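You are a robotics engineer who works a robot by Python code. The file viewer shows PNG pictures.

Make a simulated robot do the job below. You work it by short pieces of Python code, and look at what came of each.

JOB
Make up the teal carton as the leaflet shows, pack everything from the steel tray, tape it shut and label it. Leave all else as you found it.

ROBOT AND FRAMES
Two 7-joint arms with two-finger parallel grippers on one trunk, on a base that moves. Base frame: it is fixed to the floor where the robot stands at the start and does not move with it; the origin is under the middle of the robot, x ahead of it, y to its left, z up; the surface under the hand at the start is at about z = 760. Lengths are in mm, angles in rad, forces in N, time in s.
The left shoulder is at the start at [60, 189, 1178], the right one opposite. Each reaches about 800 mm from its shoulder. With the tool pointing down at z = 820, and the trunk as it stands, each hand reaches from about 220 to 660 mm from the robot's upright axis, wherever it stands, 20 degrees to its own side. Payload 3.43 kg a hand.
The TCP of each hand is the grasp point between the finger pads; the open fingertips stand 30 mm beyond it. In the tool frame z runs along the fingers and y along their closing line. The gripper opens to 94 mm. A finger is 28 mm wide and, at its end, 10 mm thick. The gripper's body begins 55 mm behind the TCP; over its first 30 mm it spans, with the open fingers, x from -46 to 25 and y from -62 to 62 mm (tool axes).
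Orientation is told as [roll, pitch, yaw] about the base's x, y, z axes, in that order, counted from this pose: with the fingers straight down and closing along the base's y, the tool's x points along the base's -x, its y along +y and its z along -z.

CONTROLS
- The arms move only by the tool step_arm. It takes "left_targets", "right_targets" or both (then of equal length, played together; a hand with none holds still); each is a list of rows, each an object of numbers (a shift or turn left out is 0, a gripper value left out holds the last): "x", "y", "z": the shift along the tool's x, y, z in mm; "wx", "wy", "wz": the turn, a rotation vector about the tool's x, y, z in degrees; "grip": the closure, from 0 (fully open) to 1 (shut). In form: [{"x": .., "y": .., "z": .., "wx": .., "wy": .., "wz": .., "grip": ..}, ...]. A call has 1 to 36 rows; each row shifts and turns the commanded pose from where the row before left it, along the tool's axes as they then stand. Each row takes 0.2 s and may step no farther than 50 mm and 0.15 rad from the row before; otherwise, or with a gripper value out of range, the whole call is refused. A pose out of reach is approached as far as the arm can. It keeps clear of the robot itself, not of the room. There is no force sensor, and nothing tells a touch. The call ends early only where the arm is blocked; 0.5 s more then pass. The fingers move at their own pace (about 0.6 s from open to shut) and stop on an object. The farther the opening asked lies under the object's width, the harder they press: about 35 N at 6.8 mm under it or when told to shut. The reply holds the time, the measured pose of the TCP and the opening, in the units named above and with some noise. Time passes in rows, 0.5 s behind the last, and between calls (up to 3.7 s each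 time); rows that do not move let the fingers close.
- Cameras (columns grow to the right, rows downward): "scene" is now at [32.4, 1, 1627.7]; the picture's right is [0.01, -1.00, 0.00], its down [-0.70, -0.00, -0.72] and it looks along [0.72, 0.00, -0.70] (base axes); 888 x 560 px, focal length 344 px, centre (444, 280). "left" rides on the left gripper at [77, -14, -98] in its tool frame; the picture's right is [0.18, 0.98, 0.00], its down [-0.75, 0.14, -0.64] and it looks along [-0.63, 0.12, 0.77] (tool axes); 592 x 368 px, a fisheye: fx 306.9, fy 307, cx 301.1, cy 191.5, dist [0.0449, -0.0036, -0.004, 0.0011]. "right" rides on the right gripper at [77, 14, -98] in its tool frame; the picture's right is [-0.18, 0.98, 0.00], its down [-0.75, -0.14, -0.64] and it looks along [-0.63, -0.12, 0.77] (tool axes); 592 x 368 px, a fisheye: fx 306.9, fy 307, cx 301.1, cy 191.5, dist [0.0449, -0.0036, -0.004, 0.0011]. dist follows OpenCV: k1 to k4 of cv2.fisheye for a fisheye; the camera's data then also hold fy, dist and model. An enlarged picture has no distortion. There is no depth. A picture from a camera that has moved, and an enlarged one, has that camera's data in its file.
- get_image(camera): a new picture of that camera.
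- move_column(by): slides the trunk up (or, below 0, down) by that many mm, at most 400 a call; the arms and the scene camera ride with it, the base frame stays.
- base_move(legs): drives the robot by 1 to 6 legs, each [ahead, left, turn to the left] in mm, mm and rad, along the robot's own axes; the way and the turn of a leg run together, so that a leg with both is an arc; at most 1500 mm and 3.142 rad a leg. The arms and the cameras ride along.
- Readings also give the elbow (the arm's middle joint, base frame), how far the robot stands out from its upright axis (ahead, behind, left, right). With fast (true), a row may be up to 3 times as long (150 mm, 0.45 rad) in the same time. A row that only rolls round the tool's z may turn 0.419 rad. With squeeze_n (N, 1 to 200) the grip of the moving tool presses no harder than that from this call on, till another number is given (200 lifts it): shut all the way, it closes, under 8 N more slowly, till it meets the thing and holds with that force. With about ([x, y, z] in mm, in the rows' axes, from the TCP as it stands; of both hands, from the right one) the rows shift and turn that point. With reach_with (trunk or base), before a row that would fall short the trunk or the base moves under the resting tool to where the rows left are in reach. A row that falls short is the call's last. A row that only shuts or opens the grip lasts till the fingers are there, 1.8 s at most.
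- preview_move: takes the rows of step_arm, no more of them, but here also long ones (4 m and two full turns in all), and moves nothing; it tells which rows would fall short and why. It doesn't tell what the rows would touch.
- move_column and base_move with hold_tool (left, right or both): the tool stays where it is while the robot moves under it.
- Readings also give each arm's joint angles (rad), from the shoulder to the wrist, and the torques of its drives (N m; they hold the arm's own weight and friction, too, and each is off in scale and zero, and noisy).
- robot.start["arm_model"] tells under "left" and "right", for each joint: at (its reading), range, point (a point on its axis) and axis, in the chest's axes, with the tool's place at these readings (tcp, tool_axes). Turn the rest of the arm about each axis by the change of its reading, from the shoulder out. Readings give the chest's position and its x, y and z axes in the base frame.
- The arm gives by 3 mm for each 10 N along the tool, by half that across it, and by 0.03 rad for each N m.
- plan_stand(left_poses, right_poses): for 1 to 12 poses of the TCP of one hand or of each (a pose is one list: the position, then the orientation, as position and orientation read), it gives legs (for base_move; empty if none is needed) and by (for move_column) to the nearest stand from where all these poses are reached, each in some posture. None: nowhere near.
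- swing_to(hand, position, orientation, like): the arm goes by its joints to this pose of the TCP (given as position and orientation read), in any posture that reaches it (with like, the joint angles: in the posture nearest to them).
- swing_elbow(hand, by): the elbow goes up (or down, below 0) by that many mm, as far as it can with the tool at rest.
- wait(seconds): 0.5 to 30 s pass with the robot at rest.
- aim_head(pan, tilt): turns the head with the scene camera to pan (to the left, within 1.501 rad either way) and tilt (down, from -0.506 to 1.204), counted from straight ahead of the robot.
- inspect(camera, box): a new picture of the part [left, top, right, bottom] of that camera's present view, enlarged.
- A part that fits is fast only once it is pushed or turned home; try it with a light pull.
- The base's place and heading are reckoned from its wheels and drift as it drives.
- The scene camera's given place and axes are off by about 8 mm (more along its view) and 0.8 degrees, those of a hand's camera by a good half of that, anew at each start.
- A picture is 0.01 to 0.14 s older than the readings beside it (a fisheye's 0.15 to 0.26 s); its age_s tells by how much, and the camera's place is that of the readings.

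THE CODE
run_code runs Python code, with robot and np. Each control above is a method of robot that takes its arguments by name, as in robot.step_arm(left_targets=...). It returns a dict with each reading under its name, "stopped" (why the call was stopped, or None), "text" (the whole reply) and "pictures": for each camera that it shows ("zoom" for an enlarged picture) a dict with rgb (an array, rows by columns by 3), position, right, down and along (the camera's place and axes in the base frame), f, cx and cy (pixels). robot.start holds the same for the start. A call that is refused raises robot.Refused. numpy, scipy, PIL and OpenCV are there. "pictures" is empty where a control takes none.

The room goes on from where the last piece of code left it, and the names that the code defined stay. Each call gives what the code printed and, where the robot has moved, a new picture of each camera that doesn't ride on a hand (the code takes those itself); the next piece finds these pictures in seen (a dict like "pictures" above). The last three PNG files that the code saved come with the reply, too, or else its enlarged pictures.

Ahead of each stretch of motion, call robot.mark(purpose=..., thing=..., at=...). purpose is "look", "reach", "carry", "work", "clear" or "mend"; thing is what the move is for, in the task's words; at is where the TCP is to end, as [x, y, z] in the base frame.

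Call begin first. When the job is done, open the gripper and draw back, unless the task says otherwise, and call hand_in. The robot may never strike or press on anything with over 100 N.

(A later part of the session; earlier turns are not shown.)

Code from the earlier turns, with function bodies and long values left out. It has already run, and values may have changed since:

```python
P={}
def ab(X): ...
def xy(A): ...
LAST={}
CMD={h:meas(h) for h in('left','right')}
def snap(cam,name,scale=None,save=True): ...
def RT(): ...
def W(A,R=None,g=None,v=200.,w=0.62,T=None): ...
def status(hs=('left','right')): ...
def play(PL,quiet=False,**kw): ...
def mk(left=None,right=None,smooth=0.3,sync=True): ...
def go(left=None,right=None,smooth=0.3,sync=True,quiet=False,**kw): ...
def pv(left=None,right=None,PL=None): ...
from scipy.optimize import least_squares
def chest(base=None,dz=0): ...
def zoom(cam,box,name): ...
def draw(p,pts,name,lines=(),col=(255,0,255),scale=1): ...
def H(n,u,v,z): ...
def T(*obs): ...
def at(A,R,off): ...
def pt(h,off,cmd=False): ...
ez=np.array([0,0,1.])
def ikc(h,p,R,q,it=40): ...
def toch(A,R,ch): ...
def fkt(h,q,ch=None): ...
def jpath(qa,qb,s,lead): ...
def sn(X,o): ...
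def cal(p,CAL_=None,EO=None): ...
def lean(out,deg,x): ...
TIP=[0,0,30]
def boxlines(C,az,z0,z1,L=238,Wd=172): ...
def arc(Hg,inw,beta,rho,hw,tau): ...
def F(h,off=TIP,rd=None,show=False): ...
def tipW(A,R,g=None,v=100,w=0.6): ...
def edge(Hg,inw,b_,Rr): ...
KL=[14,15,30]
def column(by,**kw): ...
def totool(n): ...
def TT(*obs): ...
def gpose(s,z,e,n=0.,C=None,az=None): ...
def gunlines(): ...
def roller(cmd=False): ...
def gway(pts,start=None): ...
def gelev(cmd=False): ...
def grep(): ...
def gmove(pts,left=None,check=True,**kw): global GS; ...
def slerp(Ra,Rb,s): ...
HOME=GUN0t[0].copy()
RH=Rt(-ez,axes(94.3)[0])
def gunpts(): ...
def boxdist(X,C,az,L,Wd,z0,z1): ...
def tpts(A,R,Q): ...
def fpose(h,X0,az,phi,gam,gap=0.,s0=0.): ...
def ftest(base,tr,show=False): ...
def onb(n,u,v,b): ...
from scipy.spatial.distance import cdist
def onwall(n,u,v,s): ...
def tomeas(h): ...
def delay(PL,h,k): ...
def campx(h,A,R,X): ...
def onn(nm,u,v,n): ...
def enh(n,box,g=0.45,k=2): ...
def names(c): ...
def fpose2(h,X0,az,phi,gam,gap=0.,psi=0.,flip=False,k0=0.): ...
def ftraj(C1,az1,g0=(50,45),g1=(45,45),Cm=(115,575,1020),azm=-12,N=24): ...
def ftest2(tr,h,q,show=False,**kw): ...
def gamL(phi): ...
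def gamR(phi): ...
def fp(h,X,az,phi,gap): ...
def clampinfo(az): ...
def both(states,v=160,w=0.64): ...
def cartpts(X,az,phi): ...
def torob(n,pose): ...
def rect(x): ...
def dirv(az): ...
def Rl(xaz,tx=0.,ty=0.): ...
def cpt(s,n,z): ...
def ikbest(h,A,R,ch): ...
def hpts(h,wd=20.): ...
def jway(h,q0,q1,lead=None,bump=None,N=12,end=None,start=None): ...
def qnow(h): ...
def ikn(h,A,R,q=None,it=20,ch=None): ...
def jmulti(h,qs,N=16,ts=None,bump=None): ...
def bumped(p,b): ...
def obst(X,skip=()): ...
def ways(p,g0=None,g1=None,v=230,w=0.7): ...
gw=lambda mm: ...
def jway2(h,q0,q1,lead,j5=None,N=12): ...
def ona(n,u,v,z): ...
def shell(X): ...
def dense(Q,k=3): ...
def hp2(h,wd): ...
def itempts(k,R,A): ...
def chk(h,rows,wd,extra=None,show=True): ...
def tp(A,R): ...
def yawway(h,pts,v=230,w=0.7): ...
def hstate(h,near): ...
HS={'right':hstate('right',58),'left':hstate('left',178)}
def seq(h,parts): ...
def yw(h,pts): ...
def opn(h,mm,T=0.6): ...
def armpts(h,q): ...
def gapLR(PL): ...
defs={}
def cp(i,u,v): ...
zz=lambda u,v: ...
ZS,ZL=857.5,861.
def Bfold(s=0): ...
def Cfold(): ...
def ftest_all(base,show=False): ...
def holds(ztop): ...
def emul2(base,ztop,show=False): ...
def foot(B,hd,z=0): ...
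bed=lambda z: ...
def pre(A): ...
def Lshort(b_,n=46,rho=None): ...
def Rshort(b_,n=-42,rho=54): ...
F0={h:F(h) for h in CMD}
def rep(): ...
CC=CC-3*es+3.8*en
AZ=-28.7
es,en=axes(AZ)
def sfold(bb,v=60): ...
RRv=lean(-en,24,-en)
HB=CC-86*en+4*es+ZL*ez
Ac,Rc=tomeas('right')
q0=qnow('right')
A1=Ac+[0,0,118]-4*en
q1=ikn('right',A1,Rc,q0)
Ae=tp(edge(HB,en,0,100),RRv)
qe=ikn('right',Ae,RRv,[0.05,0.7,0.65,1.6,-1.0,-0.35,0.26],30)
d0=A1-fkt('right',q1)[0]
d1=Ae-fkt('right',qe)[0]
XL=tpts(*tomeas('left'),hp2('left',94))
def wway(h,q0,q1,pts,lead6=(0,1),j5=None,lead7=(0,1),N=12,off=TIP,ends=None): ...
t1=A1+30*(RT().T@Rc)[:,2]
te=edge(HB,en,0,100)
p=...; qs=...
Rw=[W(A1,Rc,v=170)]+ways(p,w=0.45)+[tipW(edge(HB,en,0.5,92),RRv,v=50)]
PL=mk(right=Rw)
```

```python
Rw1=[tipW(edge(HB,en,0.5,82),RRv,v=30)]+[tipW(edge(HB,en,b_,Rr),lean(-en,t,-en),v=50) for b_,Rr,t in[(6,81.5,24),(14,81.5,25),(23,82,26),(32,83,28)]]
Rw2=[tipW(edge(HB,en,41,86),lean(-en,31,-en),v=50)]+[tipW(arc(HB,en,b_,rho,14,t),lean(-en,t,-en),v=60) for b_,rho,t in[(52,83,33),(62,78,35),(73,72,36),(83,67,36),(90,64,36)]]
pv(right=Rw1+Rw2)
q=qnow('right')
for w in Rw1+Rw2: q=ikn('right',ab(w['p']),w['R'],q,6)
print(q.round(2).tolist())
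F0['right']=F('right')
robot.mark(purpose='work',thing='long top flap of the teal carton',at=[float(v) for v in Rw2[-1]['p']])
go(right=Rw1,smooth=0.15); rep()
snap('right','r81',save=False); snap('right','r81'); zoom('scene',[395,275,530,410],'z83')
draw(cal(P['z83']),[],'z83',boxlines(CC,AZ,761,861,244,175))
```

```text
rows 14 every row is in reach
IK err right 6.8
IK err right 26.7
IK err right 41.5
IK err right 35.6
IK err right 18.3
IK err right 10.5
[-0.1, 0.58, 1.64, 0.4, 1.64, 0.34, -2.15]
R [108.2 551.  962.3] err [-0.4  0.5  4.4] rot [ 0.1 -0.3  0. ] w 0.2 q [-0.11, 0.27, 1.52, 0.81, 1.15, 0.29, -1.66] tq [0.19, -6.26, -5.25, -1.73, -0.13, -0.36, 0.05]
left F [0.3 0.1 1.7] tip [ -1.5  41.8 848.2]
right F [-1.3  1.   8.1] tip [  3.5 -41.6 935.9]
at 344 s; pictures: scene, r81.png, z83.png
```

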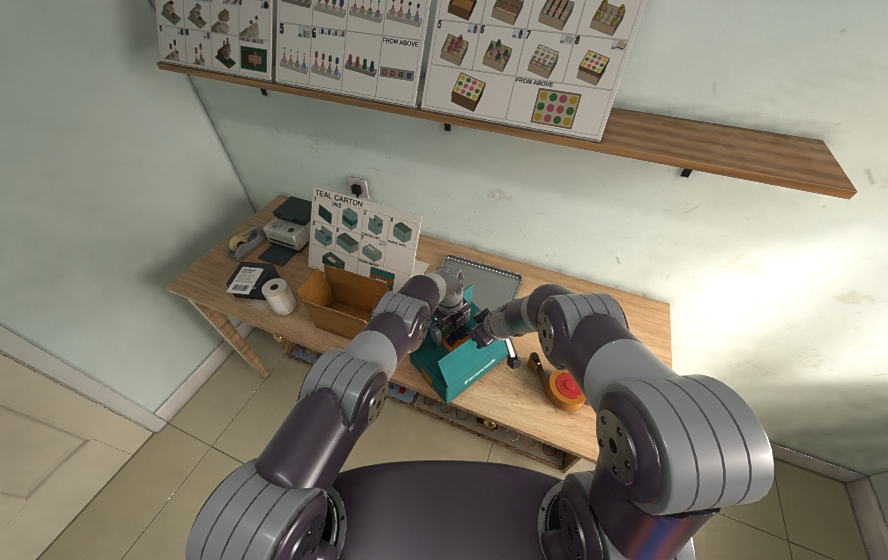

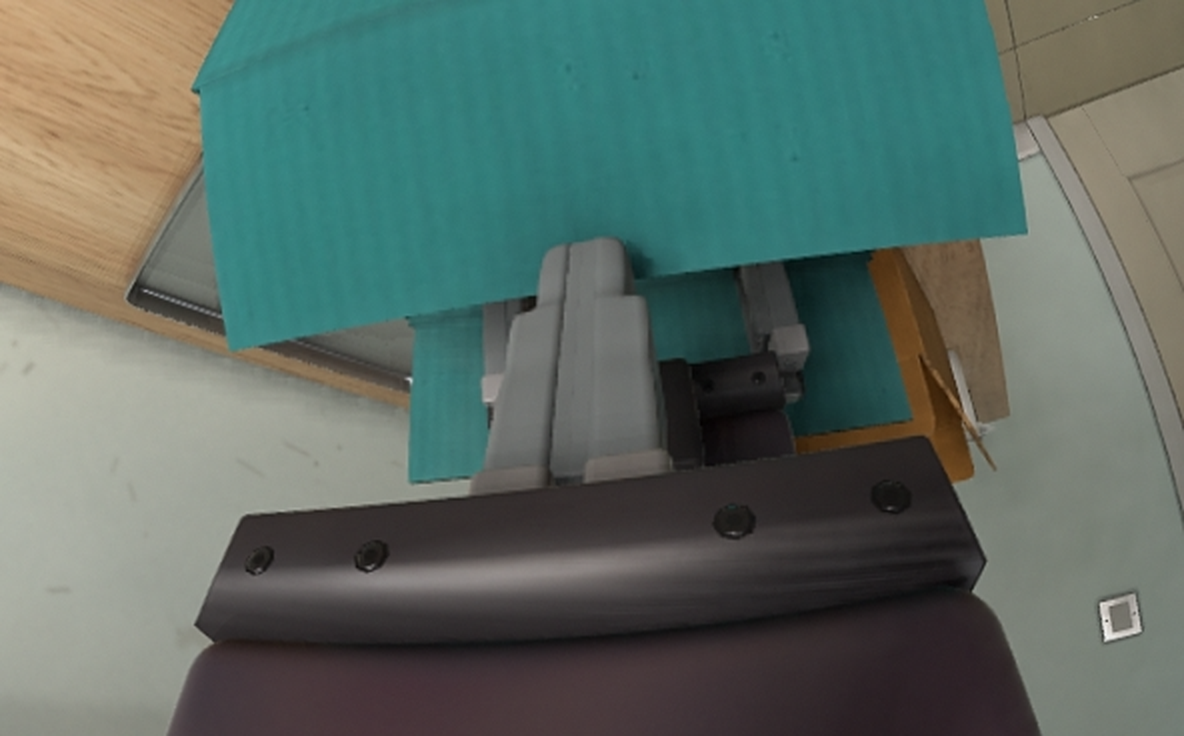

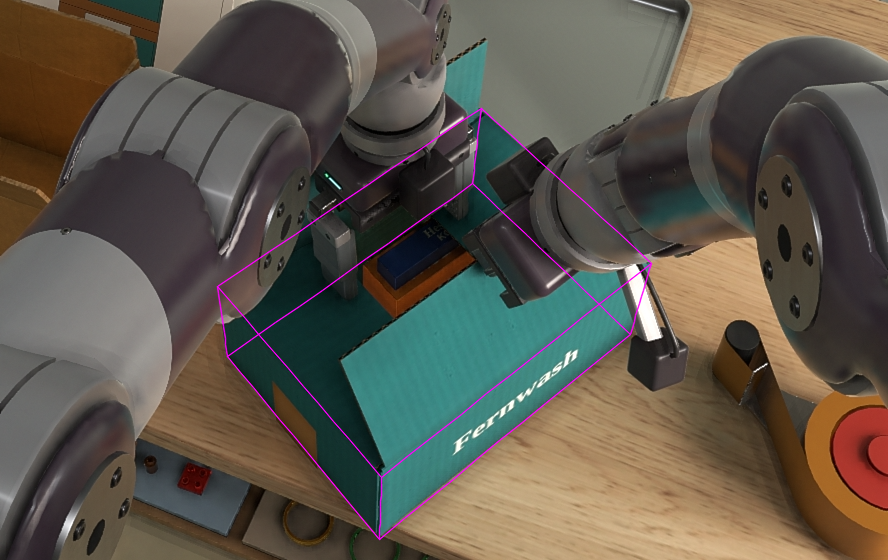

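```python
pv(right=Rw2)
go(right=Rw2,smooth=0.15); rep(); print(sn(pt('right',[14,0,30]),CC))
snap('right','r82',save=False); snap('right','r82'); zoom('scene',[395,275,530,410],'z84')
draw(cal(P['z84']),[],'z84',boxlines(CC,AZ,761,861,244,175))
```

```text
rows 8 every row is in reach
R [117.4 567.2 899.2] err [0.8 2.3 4. ] rot [ 0.3 -0.5  0.1] w 0.2 q [-0.1, 0.55, 1.65, 0.44, 1.7, 0.34, -2.21] tq [0.15, -6.77, -4.33, -1.59, -0.06, -0.63, -0.03]
left F [-0.3 -0.6  1.5] tip [ -1.5  41.8 847.9]
right F [-1.6  1.1  7.8] tip [  3.7 -19.3 875.1]
[  3.8 -30.6 866.8]
at 346 s; pictures: scene, r82.png, z84.png
```

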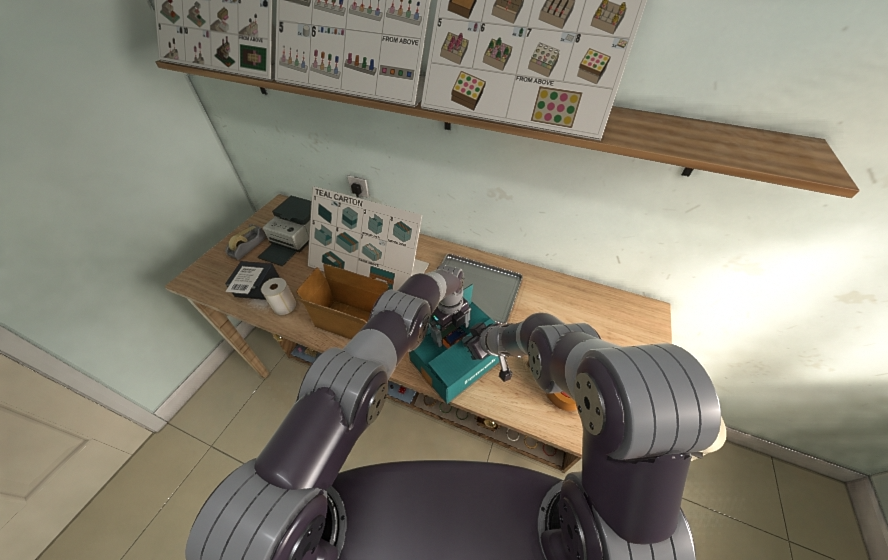

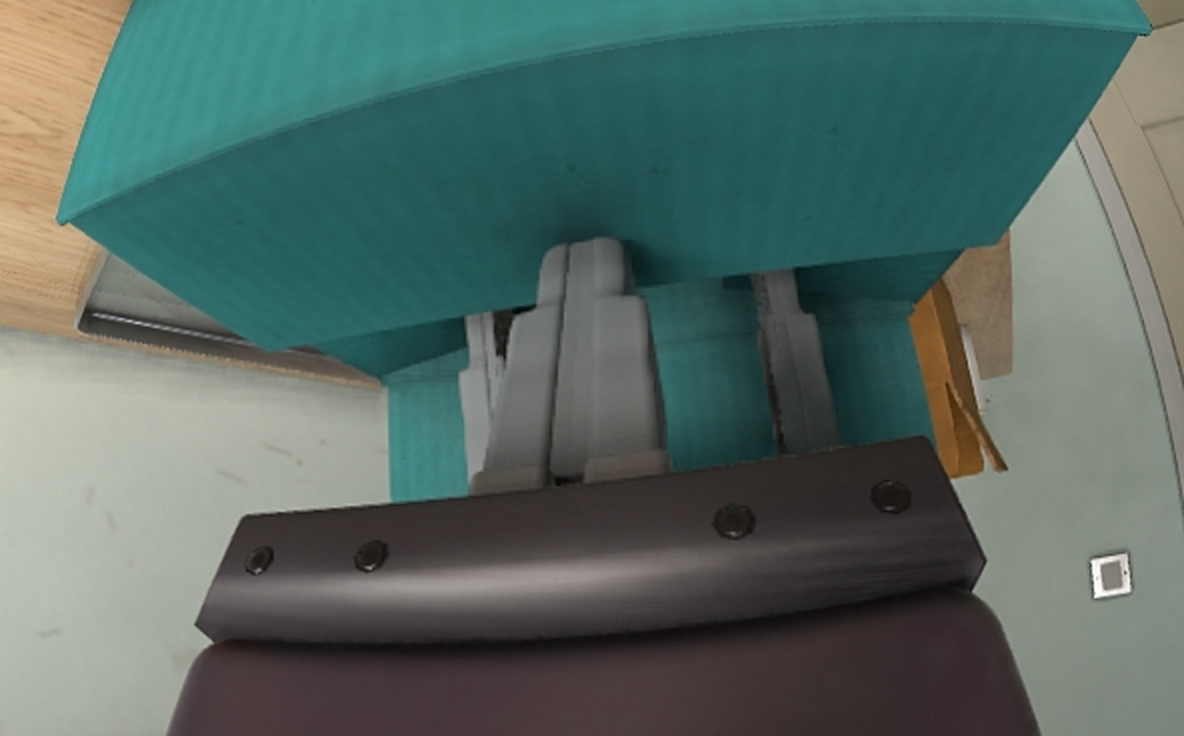

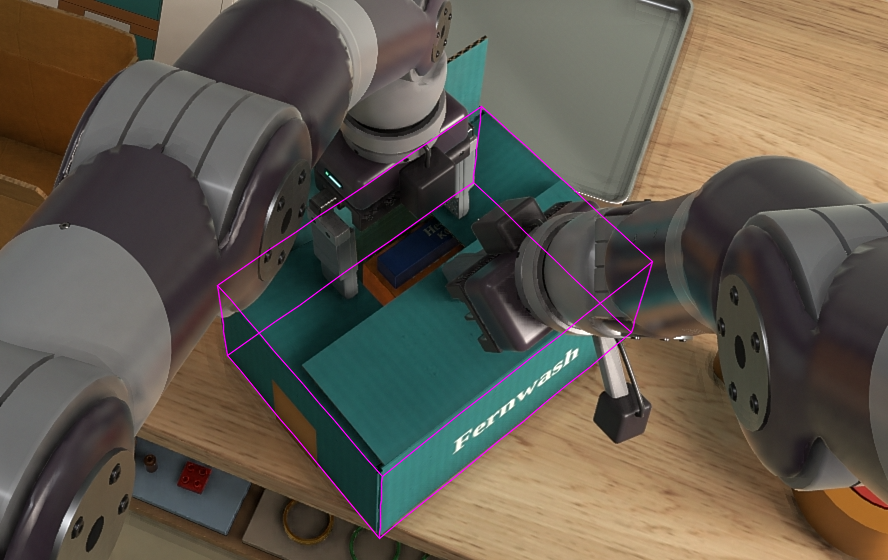

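```python
HS['left']=hstate('left',AZ+90); print(HS['left']); HS0={h:HS[h].copy() for h in HS}
RLc=lean(-es,18,-es); HC=CC+86*en-85*es+(ZL+.5)*ez
tC=lambda X:at(X,RLc,KL)+30*(RT().T@RLc)[:,2]
t0=HS['left'][:3].copy(); g3=gw(30)
lw=yw('left',[(t0+[0,0,60],AZ+90,3,1,0.05,110),(t0+[0,0,112]+4*en,AZ+93,3,2,0.3,170),(cpt(-35,75,972),AZ+140,10,3,g3,170),(tC(HC+14*en+102*ez),AZ+180,18,0,g3,150),(tC(HC+14*en+72*ez),AZ+180,18,0,g3,70)])
ll=seq('left',[(lw,0.3)])
rr=seq('right',[([W(ab(CMD['right'][0])-5*ez,v=10)],0.1)])
PL=delay({'left':ll,'right':rr},'right',0)
XR=tpts(*tomeas('right'),hp2('right',0))
for p,R,g in ll:
    X=tpts(ab(p),R,hp2('left',94*(1-g))); print(sn(ab(p)+30*(RT().T@R)[:,2],CC).round(0),round(boxdist(X,CC+86*en,AZ,238,4,861,947)),round(cdist(X,XR).min()),obst(X,skip=('teal','table','tray')))
def majC(bs,v=60): return [W(at(arc(HC,-en,b_,rho,0,0),RLc,KL),RLc,v=v) for b_,rho in bs]
pv(left=lw+majC([(0,71),(30,71),(60,71),(90,70)]),right=[W(ab(CMD['right'][0])-5*ez,v=10)])
X=tpts(ab(majC([(90,70)])[0]['p']),RLc,hp2('left',30)); print(cdist(X,XR).min())
```

```text
[150.6 639.3 845.8  61.3   3.    1.    0. ]
[ -2.  42. 854.] 13 32 (111, 'brown')
[ -2.  42. 873.] 15 32 (120, 'brown')
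[ -2.  42. 895.] 25 34 (133, 'brown')
[ -2.  43. 923.] 24 51 (148, 'brown')
[ -3.  46. 950.] 21 68 (163, 'brown')
[ -7.  51. 960.] 18 67 (165, 'brown')
[-13.  56. 962.] 16 69 (160, 'brown')
[-18.  60. 965.] 17 70 (158, 'brown')
[-24.  65. 967.] 19 73 (155, 'brown')
[-30.  70. 970.] 22 78 (152, 'brown')
[-35.  74. 971.] 24 82 (146, 'brown')
[-42.  77. 971.] 24 86 (138, 'brown')
[-50.  79. 970.] 23 89 (131, 'brown')
[-57.  81. 970.] 22 92 (124, 'brown')
[-64.  83. 969.] 21 96 (117, 'brown')
[-70.  84. 966.] 19 100 (111, 'brown')
[-72.  85. 955.] 13 99 (106, 'brown')
[-72.  85. 943.] 12 98 (100, 'brown')
[-72.  85. 938.] 12 99 (96, 'brown')
rows 30 every row is in reach
18.717609145176024
at 346 s; pictures: scene
```

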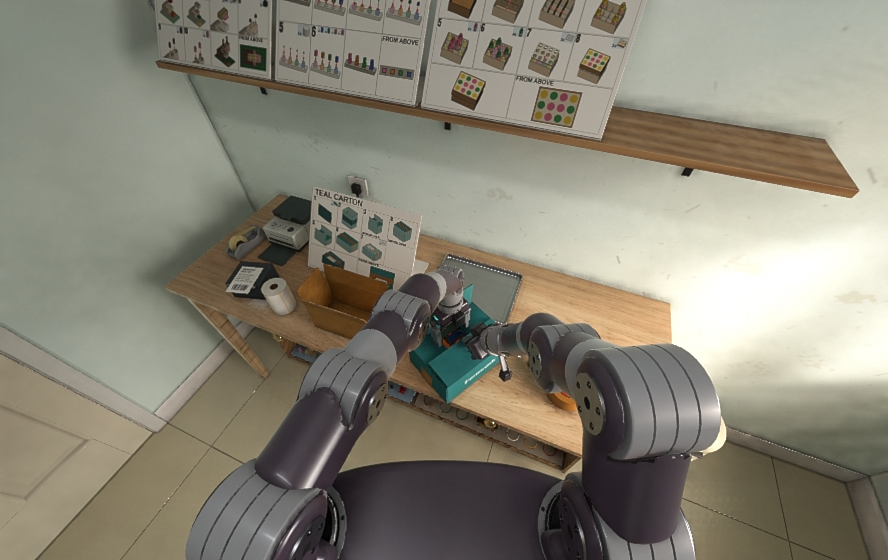

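```python
robot.mark(purpose='reach',thing='other long top flap of the teal carton',at=[float(v) for v in ll[-1][0]])
play(PL); F0['left']=F('left'); rep(); print(sn(pt('right',[14,0,30]),CC))
snap('left','l83',save=False); snap('left','l83'); snap('right','r83'); zoom('scene',[395,275,530,410],'z85')
draw(cal(P['z85']),[],'z85',boxlines(CC,AZ,761,861,244,175))
```

```text
L [102.2 713.7 967.1] err [ 0.4 -1.2  0.7] rot [ 0.1  0.1 -0. ] w 29.7 q [-0.17, 0.79, 0.66, 1.11, 0.54, 0.4, -1.19] tq [-0.74, -16.02, -9.02, -4.04, 0.27, -0.33, -0.02]
R [116.6 567.1 897.6] err [0.1 2.3 7.4] rot [ 0.3 -0.6  0. ] w 0.2 q [-0.1, 0.58, 1.59, 0.49, 1.78, 0.34, -2.3] tq [-0.52, -4.71, -2.91, -0.58, -0.18, -0.9, -0.01]
left F [0. 0. 0.] tip [-70.8  84.1 938.5]
right F [-1.4 -1.5 14.3] tip [  3.2 -19.7 873.5]
[  3.2 -31.  865.2]
at 350 s; pictures: scene, l83.png, r83.png, z85.png
```

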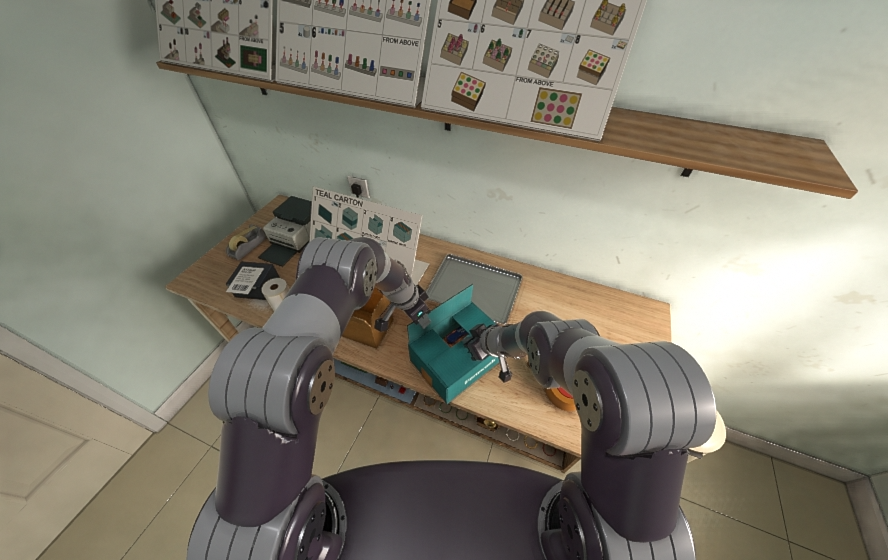

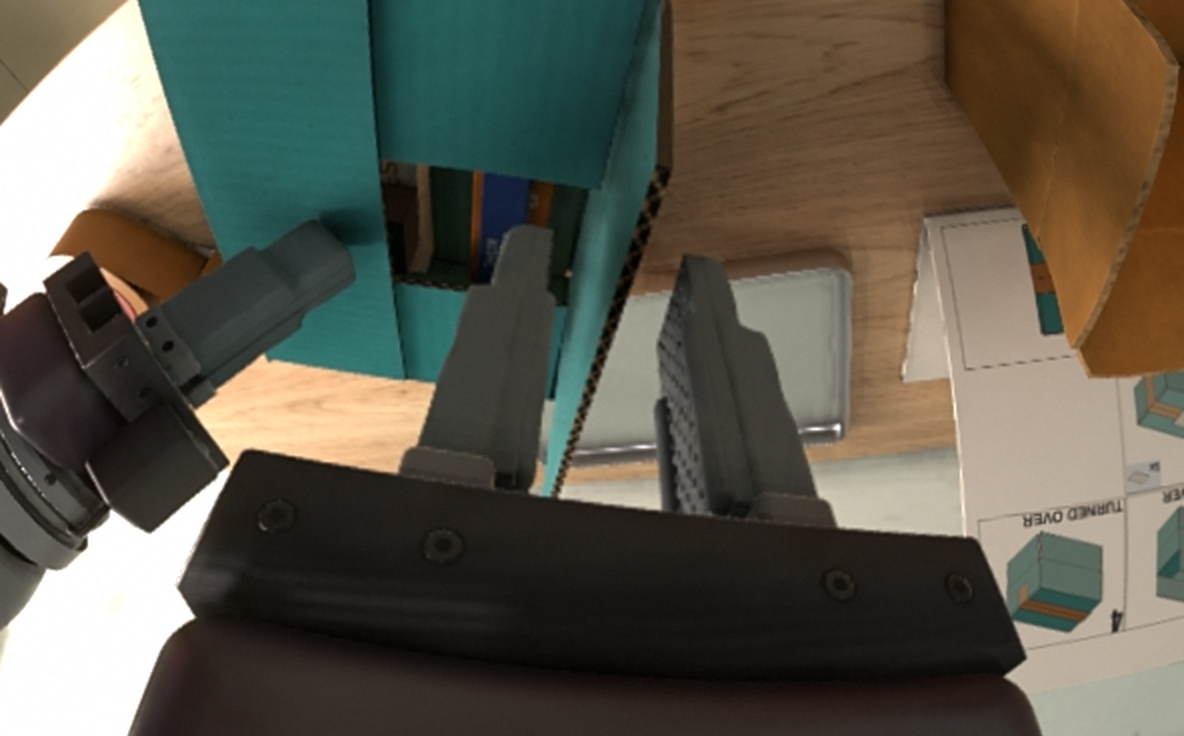

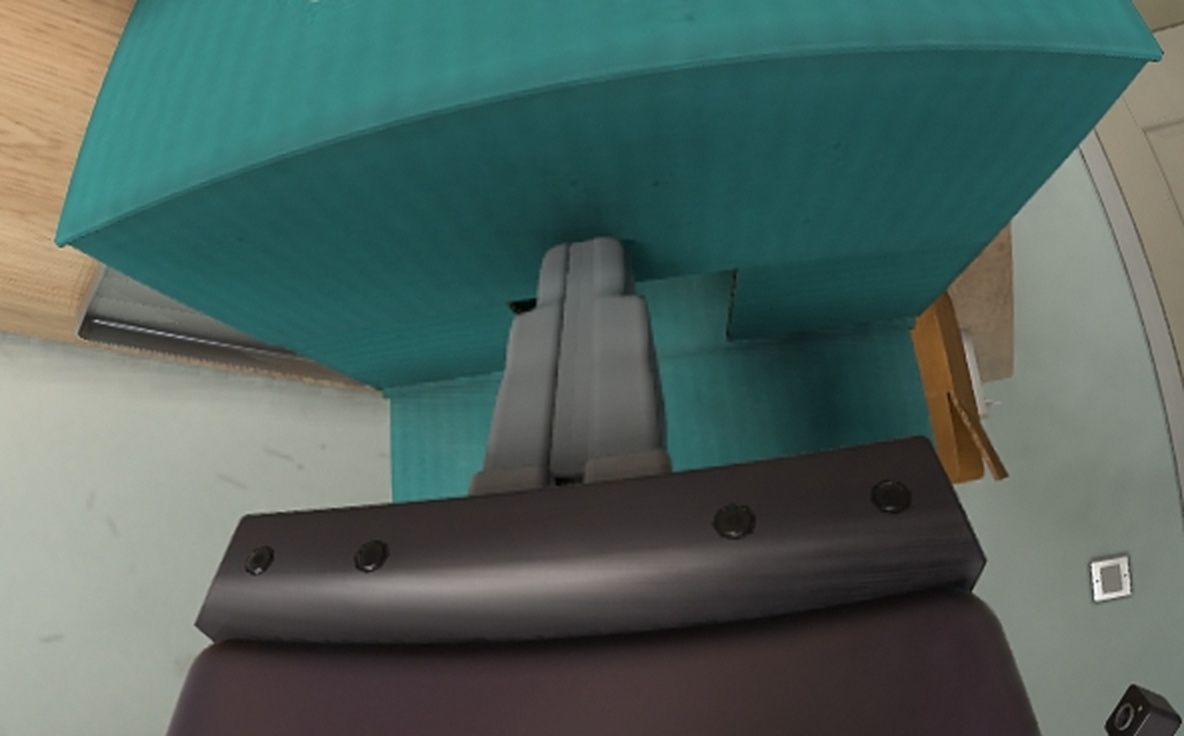

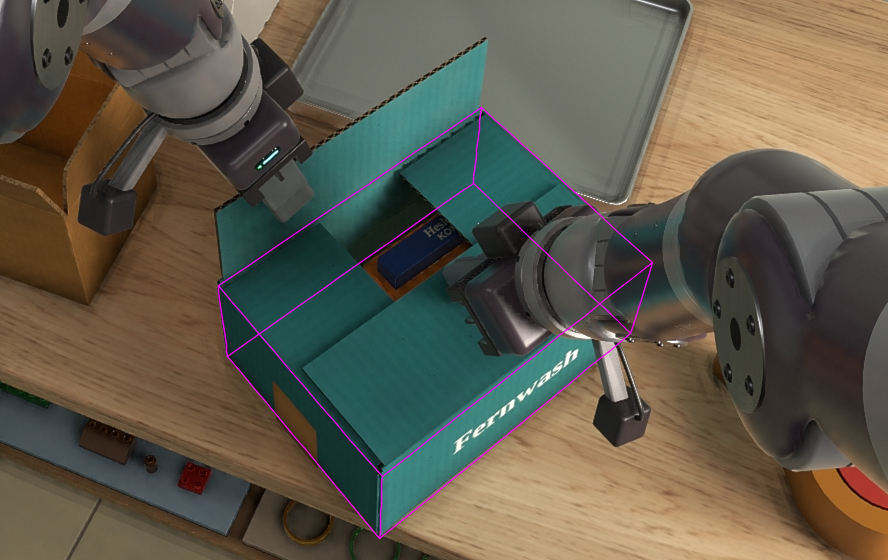

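```python
X,e=T(('l83',405/2,377/2),('z85',563,183)); print('B far corner',sn(X,CC).round(1),e)
for uv in[(368,5),(383,160),(393,280)]: print([sn(H('l83',uv[0]/2,uv[1]/2,z),CC).round(1).tolist() for z in(862,866,870)])
for n,uv in(('z85',(302,368)),('z84',(302,361)),('z85',(383,468))): print(n,[sn(H(n,*uv,z),CC).round(1).tolist() for z in(862,866,870)])
print('hinge near corner',[(sn(X,CC).round(1),e) for X,e in[T(('r83',1160/2,55/2),('z85',383,469))]], 'B far hinge',sn(H('l83',268/2,358/2,863),CC))
zoom('scene',[420,345,465,390],'z86')
```

```text
B far corner [119.3  -2.7 860.6] [2.3, 2.3]
[[-99.6, -0.4, 862.0], [-101.5, 1.2, 866.0], [-103.4, 2.8, 870.0]]
[[-37.9, 0.7, 862.0], [-41.2, 2.3, 866.0], [-44.5, 3.8, 870.0]]
[[30.5, -1.2, 862.0], [25.6, 0.4, 866.0], [20.7, 2.0, 870.0]]
z85 [[-115.5, 2.1, 862.0], [-116.7, 0.4, 866.0], [-117.9, -1.3, 870.0]]
z84 [[-112.6, 5.7, 862.0], [-113.8, 3.9, 866.0], [-115.0, 2.2, 870.0]]
z85 [[-118.2, -83.8, 862.0], [-119.4, -85.1, 866.0], [-120.6, -86.4, 870.0]]
hinge near corner [(array([-120. ,  -86.1,  865.7]), [0.6, 0.6])] B far hinge [114.9 -87.7 863. ]
at 350 s; pictures: z86.png
```

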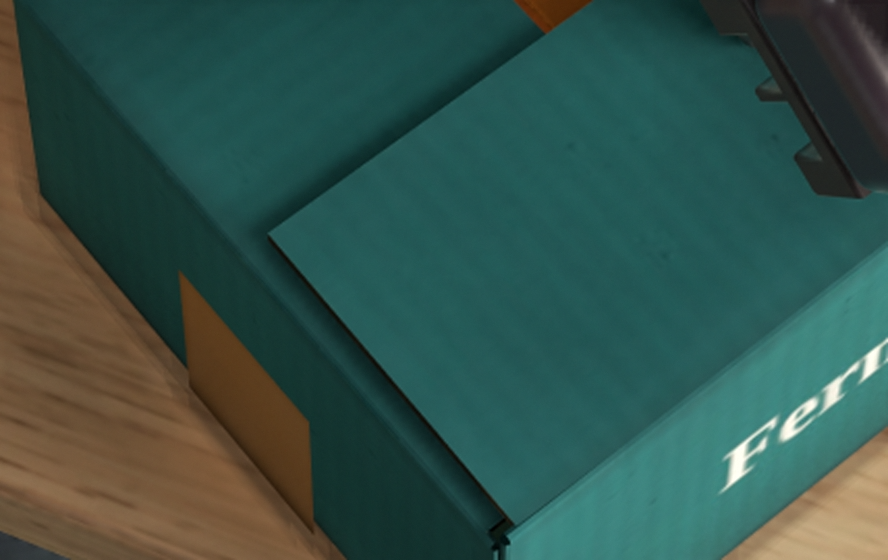

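```python
HC=CC+86*en-85*es+862.5*ez
robot.mark(purpose='work',thing='other long top flap of the teal carton',at=majC([(90,70)])[0]['p'].tolist())
go(left=majC([(-3,70.5),(8,71),(20,71),(32,71)]),smooth=0.15); rep()
snap('left','l84',save=False); snap('left','l84'); zoom('scene',[395,275,530,410],'z87')
draw(cal(P['z87']),[],'z87',boxlines(CC,AZ,761,863,244,175))
```

```text
L [ 76.7 673.3 957.5] err [-1.1  2.3  1. ] rot [ 0.6 -0.1  0.2] w 30.6 q [-0.26, 0.69, 0.78, 1.18, 0.65, 0.28, -1.23] tq [-3.61, -14.59, -8.28, -2.32, 0.4, 0.99, 0.14]
left F [-0.7  6.4 -1.5] tip [-73.8  36.7 928.9]
right F [-0.6 -4.3 15.7] tip [  3.5 -21.2 872.6]
at 352 s; pictures: scene, l84.png, z87.png
```

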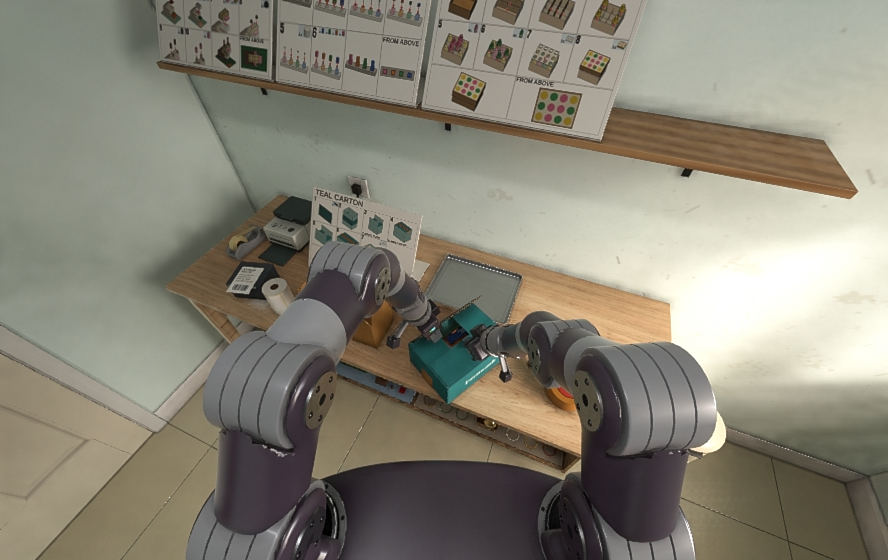

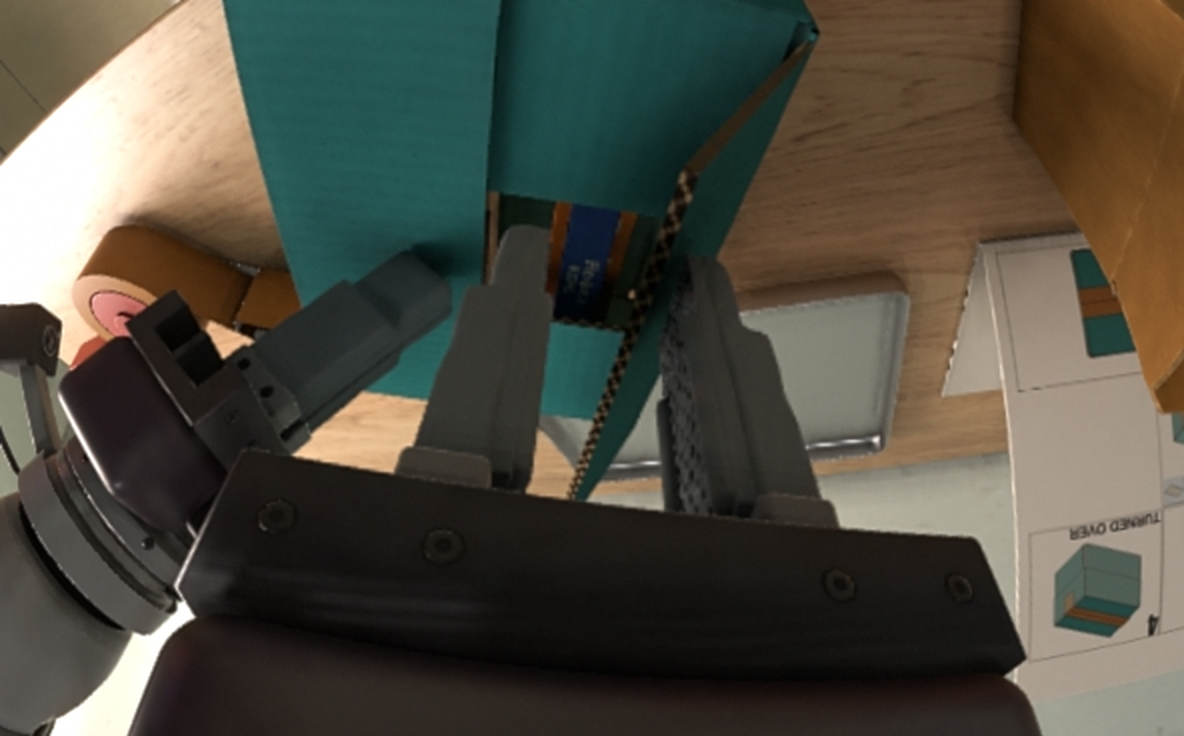

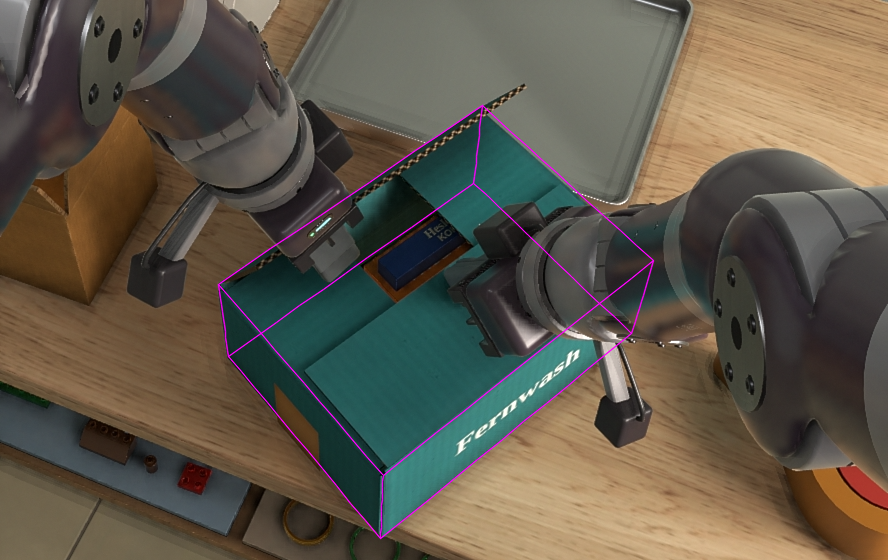

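```python
HC=HC-2*en
Lw=majC([(45,71),(58,71),(70,71),(81,71),(90,70.5)]); Lw+=[W(ab(Lw[-1]['p'])-3.5*ez,v=15)]
go(Lw,smooth=0.15); rep(); print(sn(pt('left',KL),CC),sn(pt('left',[14,-15,30]),CC))
snap('left','l85',save=False); snap('left','l85'); snap('right','r85'); zoom('scene',[395,275,530,410],'z88')
draw(cal(P['z88']),[],'z88',boxlines(CC,AZ,761,863,244,175))
```

```text
L [ 61.6 637.4 896.4] err [ 1.3 -1.7  2.8] rot [ 0.3 -0.3  0.1] w 29.7 q [-0.33, 0.77, 0.97, 0.99, 0.85, 0.21, -1.37] tq [-0.44, -12.12, -6.05, -1.65, 0.03, 0.03, 0.11]
left F [2.  0.5 3.6] tip [-69.6  -2.1 867.9]
right F [-2.  -2.6 14.8] tip [  3.4 -21.1 872.7]
[-83.   12.9 863.6] [-82.9 -17.1 863.4]
at 354 s; pictures: scene, l85.png, r85.png, z88.png
```

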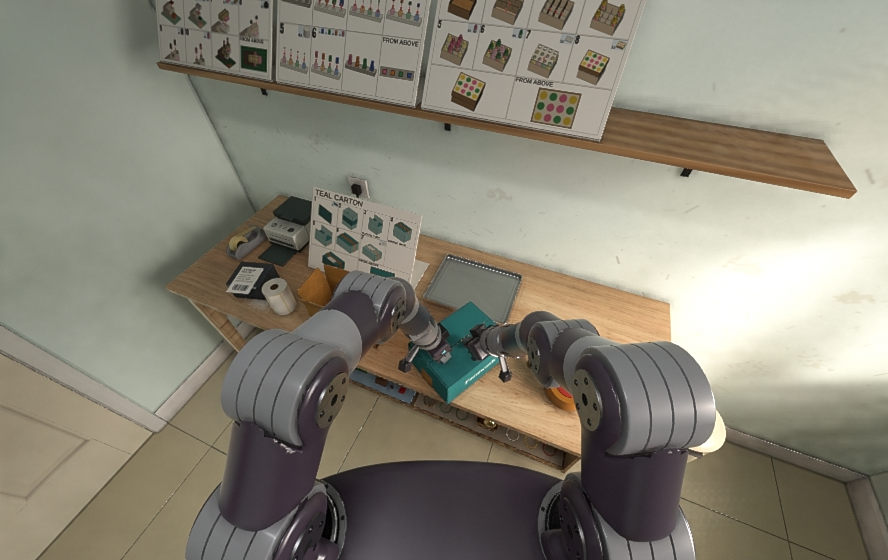

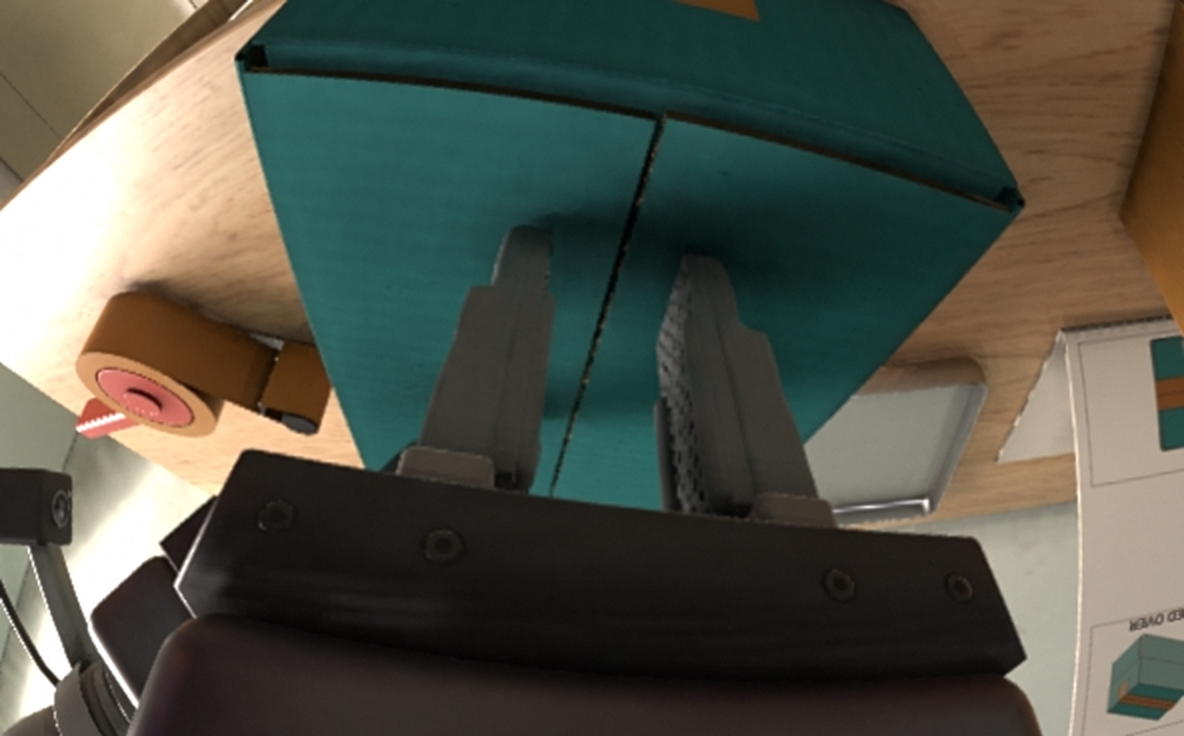

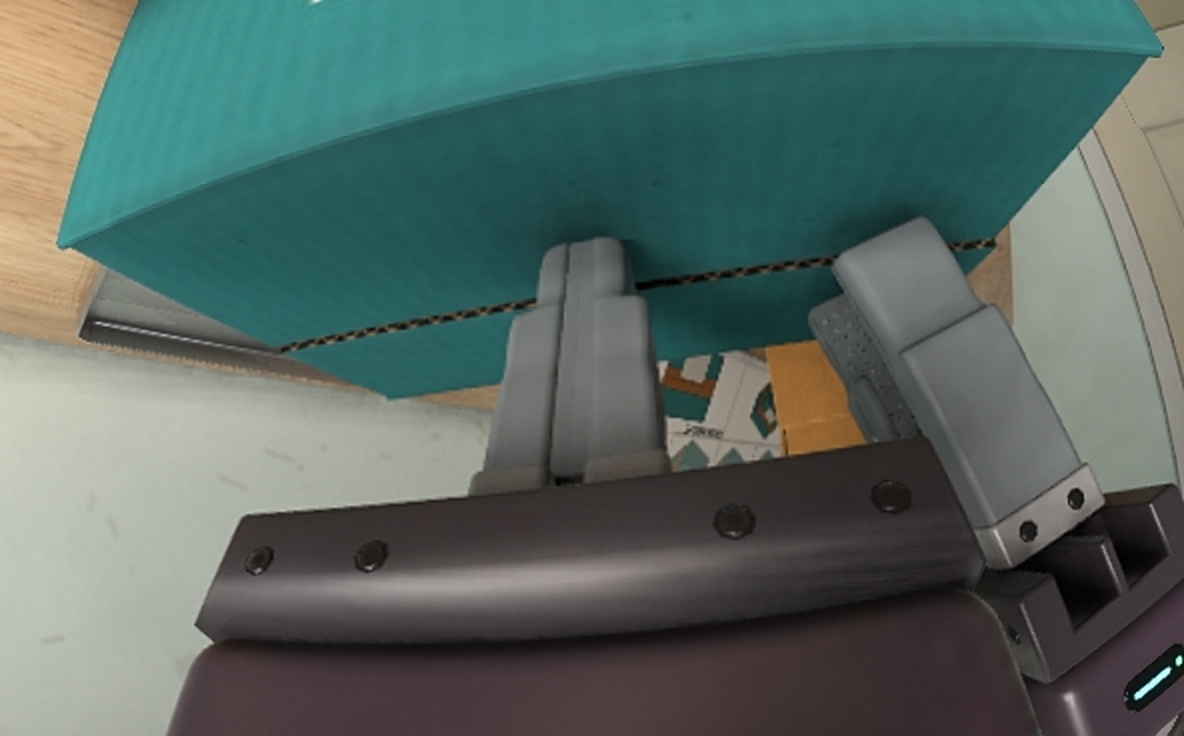

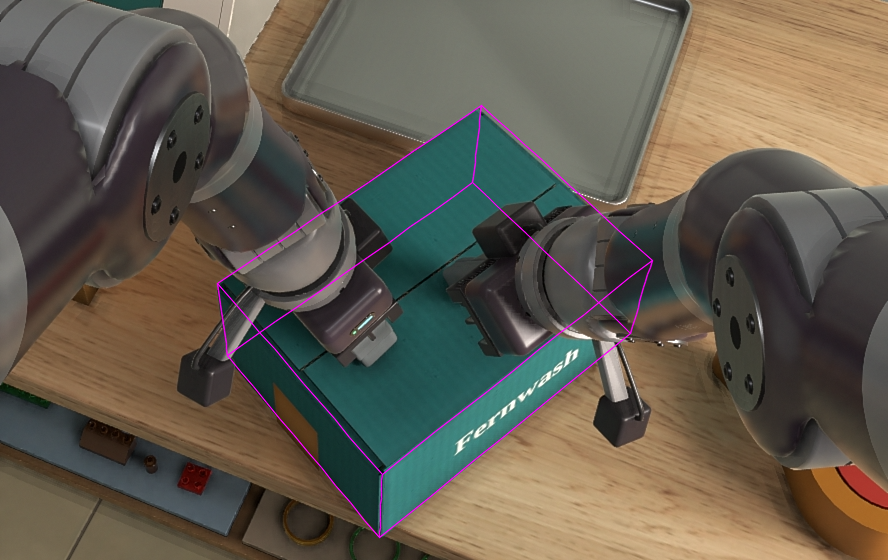

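```python
HS['right']=hstate('right',AZ+270); print(HS['right']); HS0={h:HS[h].copy() for h in HS}
t0=HS['right'][:3].copy(); x0=HS['right'][3]; Gt=HOME-30*ez
rw=yw('right',[(t0+[0,0,32],x0,36,0,1,45),(t0-90*en+[0,0,62],x0-12,22,0,0.9,200),([135,340,935],175,4,0,0.6,230),(Gt+[0,10,125],105,0,0,gw(55),230),(Gt+[0,0,70],94.3,0,0,gw(55),150)])
rr=seq('right',[(rw,0.3)])
ll=seq('left',[([W(ab(CMD['left'][0])-4*ez,v=10)],0.1)])
PL=delay({'left':ll,'right':rr},'right',1)
XL=tpts(*tomeas('left'),hp2('left',30)); q=qnow('right')
for p,R,g in rr[::2]:
    X=tpts(ab(p),R,hp2('right',94*(1-g))); q=ikn('right',ab(p),R,q,25); print((ab(p)+30*(RT().T@R)[:,2]).round(0),round(boxdist(X,CC,AZ,244,175,761,865)),round(cdist(X,XL).min()),obst(X,skip=('teal','table')),q.round(2).tolist())
pv(PL=PL)
```

```text
[125.  580.3 865.9 241.3  36.   -0.    1. ]
[125. 580. 869.] -4 20 (100, 'gun') [-0.09, 0.64, 1.43, 0.66, 1.93, 0.36, -2.45]
[125. 580. 885.] 12 18 (115, 'gun') [-0.09, 0.58, 1.39, 0.77, 1.95, 0.36, -2.48]
[115. 561. 905.] 32 23 (137, 'gun') [-0.09, 0.45, 1.39, 0.93, 1.95, 0.31, -2.44]
[ 86. 499. 927.] 65 61 (116, 'gun') [-0.06, 0.27, 1.31, 1.25, 1.84, 0.15, -2.2]
[ 97. 454. 930.] 79 96 (102, 'gun') [0.0, 0.36, 1.09, 1.42, 1.75, 0.06, -1.95]
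[112. 410. 932.] 95 136 (103, 'gun') [0.09, 0.6, 0.66, 1.68, 1.7, 0.01, -1.74]
IK err right 11.4
[126. 367. 934.] 115 173 (106, 'gun') [0.19, 1.03, -0.13, 2.07, 2.84, -0.06, -2.78]
IK err right 46.9
[138. 328. 931.] 136 213 (104, 'gun') [0.29, 1.04, -0.12, 1.97, 2.84, -0.19, -2.76]
IK err right 48.3
[147. 298. 922.] 153 229 (95, 'gun') [0.36, 1.08, -0.1, 1.89, 2.84, -0.23, -2.57]
IK err right 56.3
[155. 268. 912.] 173 246 (86, 'gun') [0.44, 1.12, -0.09, 1.81, 2.84, -0.28, -2.39]
IK err right 67.8
[164. 238. 903.] 201 275 (76, 'gun') [0.51, 1.16, -0.08, 1.72, 2.84, -0.34, -2.23]
IK err right 80.0
[172. 208. 891.] 220 308 (65, 'gun') [0.58, 1.21, -0.08, 1.62, 2.84, -0.39, -2.07]
IK err right 80.7
[174. 195. 846.] 206 318 (20, 'gun') [0.61, 1.35, -0.09, 1.5, 2.84, -0.37, -1.91]
rows 27 right hand would fall short: row 15, 16, 18, 19, 20, 21, 22, 23, 24 (row 15: joint 5 at its end (1 is at the shoulder); short by 17.0 mm and 0.105 rad; another posture of the arm reaches the last pose; with reach_with the robot looks for a place from which the rows are in reach)
at 354 s; pictures: scene
```

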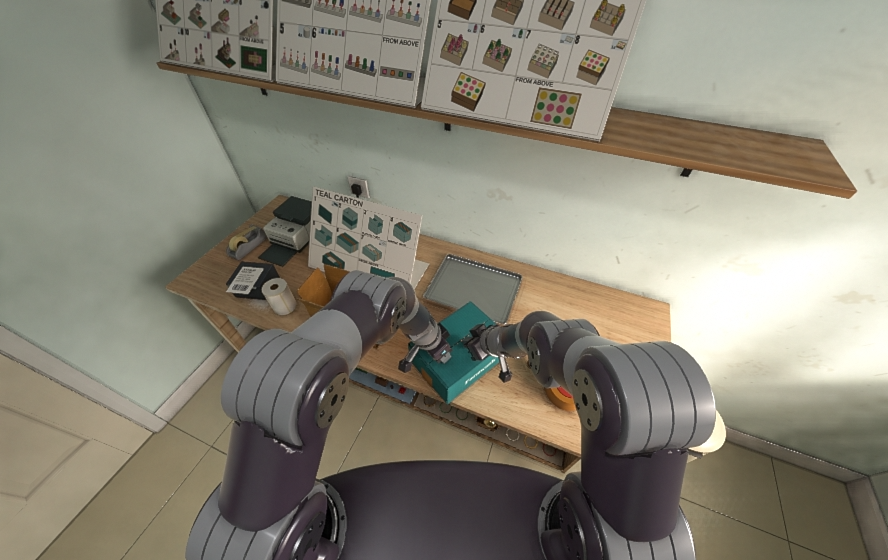

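```python
Ac,Rc=tomeas('right'); A1=Ac+[0,0,32]; t1=t0+[0,0,32]
q1=qnow('right').copy(); q1,er,_=ikc('right',*toch(A1,Rc,chest()),q1,6)
Ae=HOME+[0,0,70]; qe=ikn('right',Ae,RH,[0.66,1.19,0.34,1.15,0,0.46,1.18],30); print(q1.round(2).tolist(),er,qe.round(2).tolist())
def wway2(h,qk,pts,N=16,off=TIP,ends=None):
    "qk: [(s,q)] joint keys (wrist kept), pts: [(s,point)] for the point at off"
    out=[]; qs=[]; ch=chest()
    for s in np.linspace(0,1,N+1)[1:]:
        q=np.array([np.interp(s,[k[0] for k in qk],[k[1][j] for k in qk]) for j in range(7)]); qi=q.copy()
        X=np.array([np.interp(s,[p[0] for p in pts],[p[1][j] for p in pts]) for j in range(3)])
        def f(u):
            q[:4]=u; A,R=fkt(h,q,ch); return np.r_[A+RT().T@R@np.array(off,float)-X,(u-qi[:4])*3]
        u=least_squares(f,qi[:4]).x; q[:4]=u; A,R=fkt(h,q,ch); out.append((at(X,R,off),R)); qs.append(q.copy())
    if ends is not None: out[-1]=ends
    return out,np.array(qs)
qm=np.array([0.15,0.65,0.75,1.4,0.5,0.42,-0.65]); qm2=np.array([0.45,0.9,0.5,1.3,0.0,0.45,0.35])
p,qs=wway2('right',[(0,q1),(.12,q1*0.9+qm*0.1),(.42,qm),(.72,qm2),(1,qe)],[(0,t1),(.12,t1-45*en+[0,0,18]),(.42,[125,400,935]),(.72,[160,255,915]),(.92,Gt+[0,3,100]),(1,Gt+[0,0,70])],N=20,ends=(Ae,RH))
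for (A,R),q in list(zip(p,qs))[::2]:
    X=tpts(A,R,hp2('right',40)); print((A+30*(RT().T@R)[:,2]).round(0),round(boxdist(X,CC,AZ,244,175,761,865)),round(cdist(X,XL).min()),obst(X,skip=('teal','table')),q.round(2).tolist())
rr=seq('right',[([W(A1,Rc,v=45)]+ways(p,1,gw(55),w=0.72),0.3)])
PL=delay({'left':ll,'right':rr},'right',1); pv(PL=PL)
```

```text
[-0.09, 0.48, 1.56, 0.62, 1.72, 0.34, -2.23] 1.9460570881235902e-12 [0.62, 1.18, 0.35, 1.21, -0.0, 0.41, 1.27]
[116. 564. 905.] 32 27 (133, 'gun') [-0.07, 0.4, 1.56, 0.72, 1.67, 0.35, -2.16]
[106. 527. 918.] 43 55 (119, 'gun') [0.01, 0.33, 1.45, 0.94, 1.48, 0.36, -1.93]
[113. 480. 924.] 63 97 (95, 'gun') [0.11, 0.42, 1.18, 1.14, 1.12, 0.38, -1.46]
[120. 433. 931.] 84 140 (95, 'gun') [0.19, 0.54, 0.92, 1.3, 0.76, 0.4, -0.98]
[128. 386. 933.] 104 180 (101, 'gun') [0.26, 0.64, 0.71, 1.4, 0.45, 0.42, -0.55]
[140. 337. 926.] 126 218 (97, 'gun') [0.35, 0.71, 0.64, 1.39, 0.28, 0.43, -0.22]
[152. 289. 920.] 163 261 (92, 'gun') [0.43, 0.78, 0.56, 1.38, 0.12, 0.44, 0.12]
[162. 246. 908.] 194 278 (81, 'gun') [0.5, 0.87, 0.49, 1.35, -0.0, 0.45, 0.45]
[169. 217. 883.] 216 294 (57, 'gun') [0.57, 0.98, 0.43, 1.3, -0.0, 0.43, 0.78]
[174. 195. 855.] 210 316 (29, 'gun') [0.61, 1.11, 0.37, 1.24, -0.0, 0.41, 1.1]
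rows 26 every row is in reach
at 354 s; pictures: scene
```

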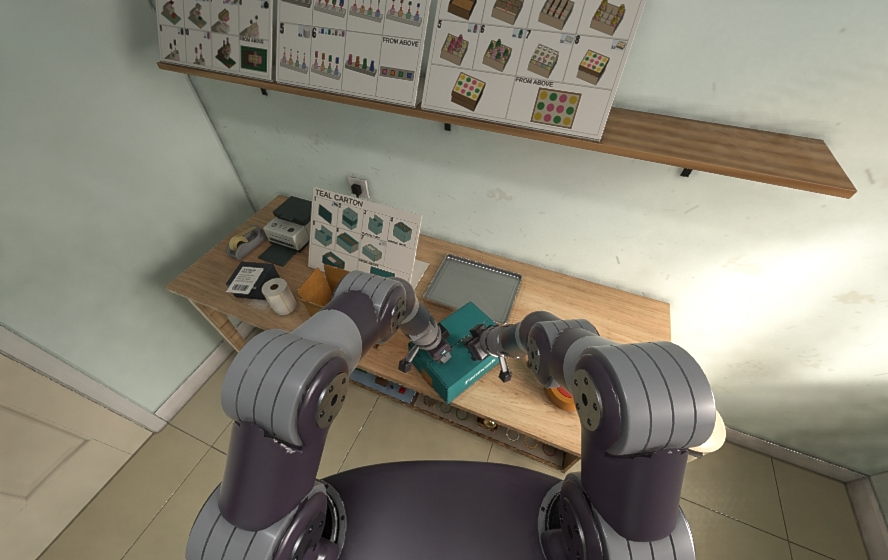

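```python
robot.mark(purpose='reach',thing='tape gun',at=[float(v) for v in xy(HOME)])
play(PL); rep(); print(sn(pt('left',KL),CC),sn(pt('left',[14,-15,30]),CC), LAST['chest position'])
snap('left','l86',save=False); snap('left','l86'); snap('right','r86'); zoom('scene',[395,275,620,430],'z89')
draw(cal(P['z89']),[],'z89',boxlines(CC,AZ,761,863,244,175))
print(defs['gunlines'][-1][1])
```

```text
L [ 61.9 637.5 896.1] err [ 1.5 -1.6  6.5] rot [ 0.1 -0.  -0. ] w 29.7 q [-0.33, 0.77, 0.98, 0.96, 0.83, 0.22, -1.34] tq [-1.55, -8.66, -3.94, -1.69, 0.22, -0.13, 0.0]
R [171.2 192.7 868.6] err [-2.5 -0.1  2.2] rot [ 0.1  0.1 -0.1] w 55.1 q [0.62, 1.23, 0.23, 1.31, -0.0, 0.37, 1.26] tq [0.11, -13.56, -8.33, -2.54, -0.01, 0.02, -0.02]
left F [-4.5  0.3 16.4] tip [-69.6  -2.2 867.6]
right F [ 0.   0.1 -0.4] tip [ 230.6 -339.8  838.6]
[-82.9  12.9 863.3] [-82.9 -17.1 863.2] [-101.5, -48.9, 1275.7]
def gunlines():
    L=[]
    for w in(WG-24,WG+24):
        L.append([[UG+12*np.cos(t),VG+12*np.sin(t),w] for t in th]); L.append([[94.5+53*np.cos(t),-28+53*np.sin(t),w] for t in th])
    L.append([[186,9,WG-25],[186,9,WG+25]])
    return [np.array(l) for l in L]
at 359 s; pictures: scene, l86.png, r86.png, z89.png
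```

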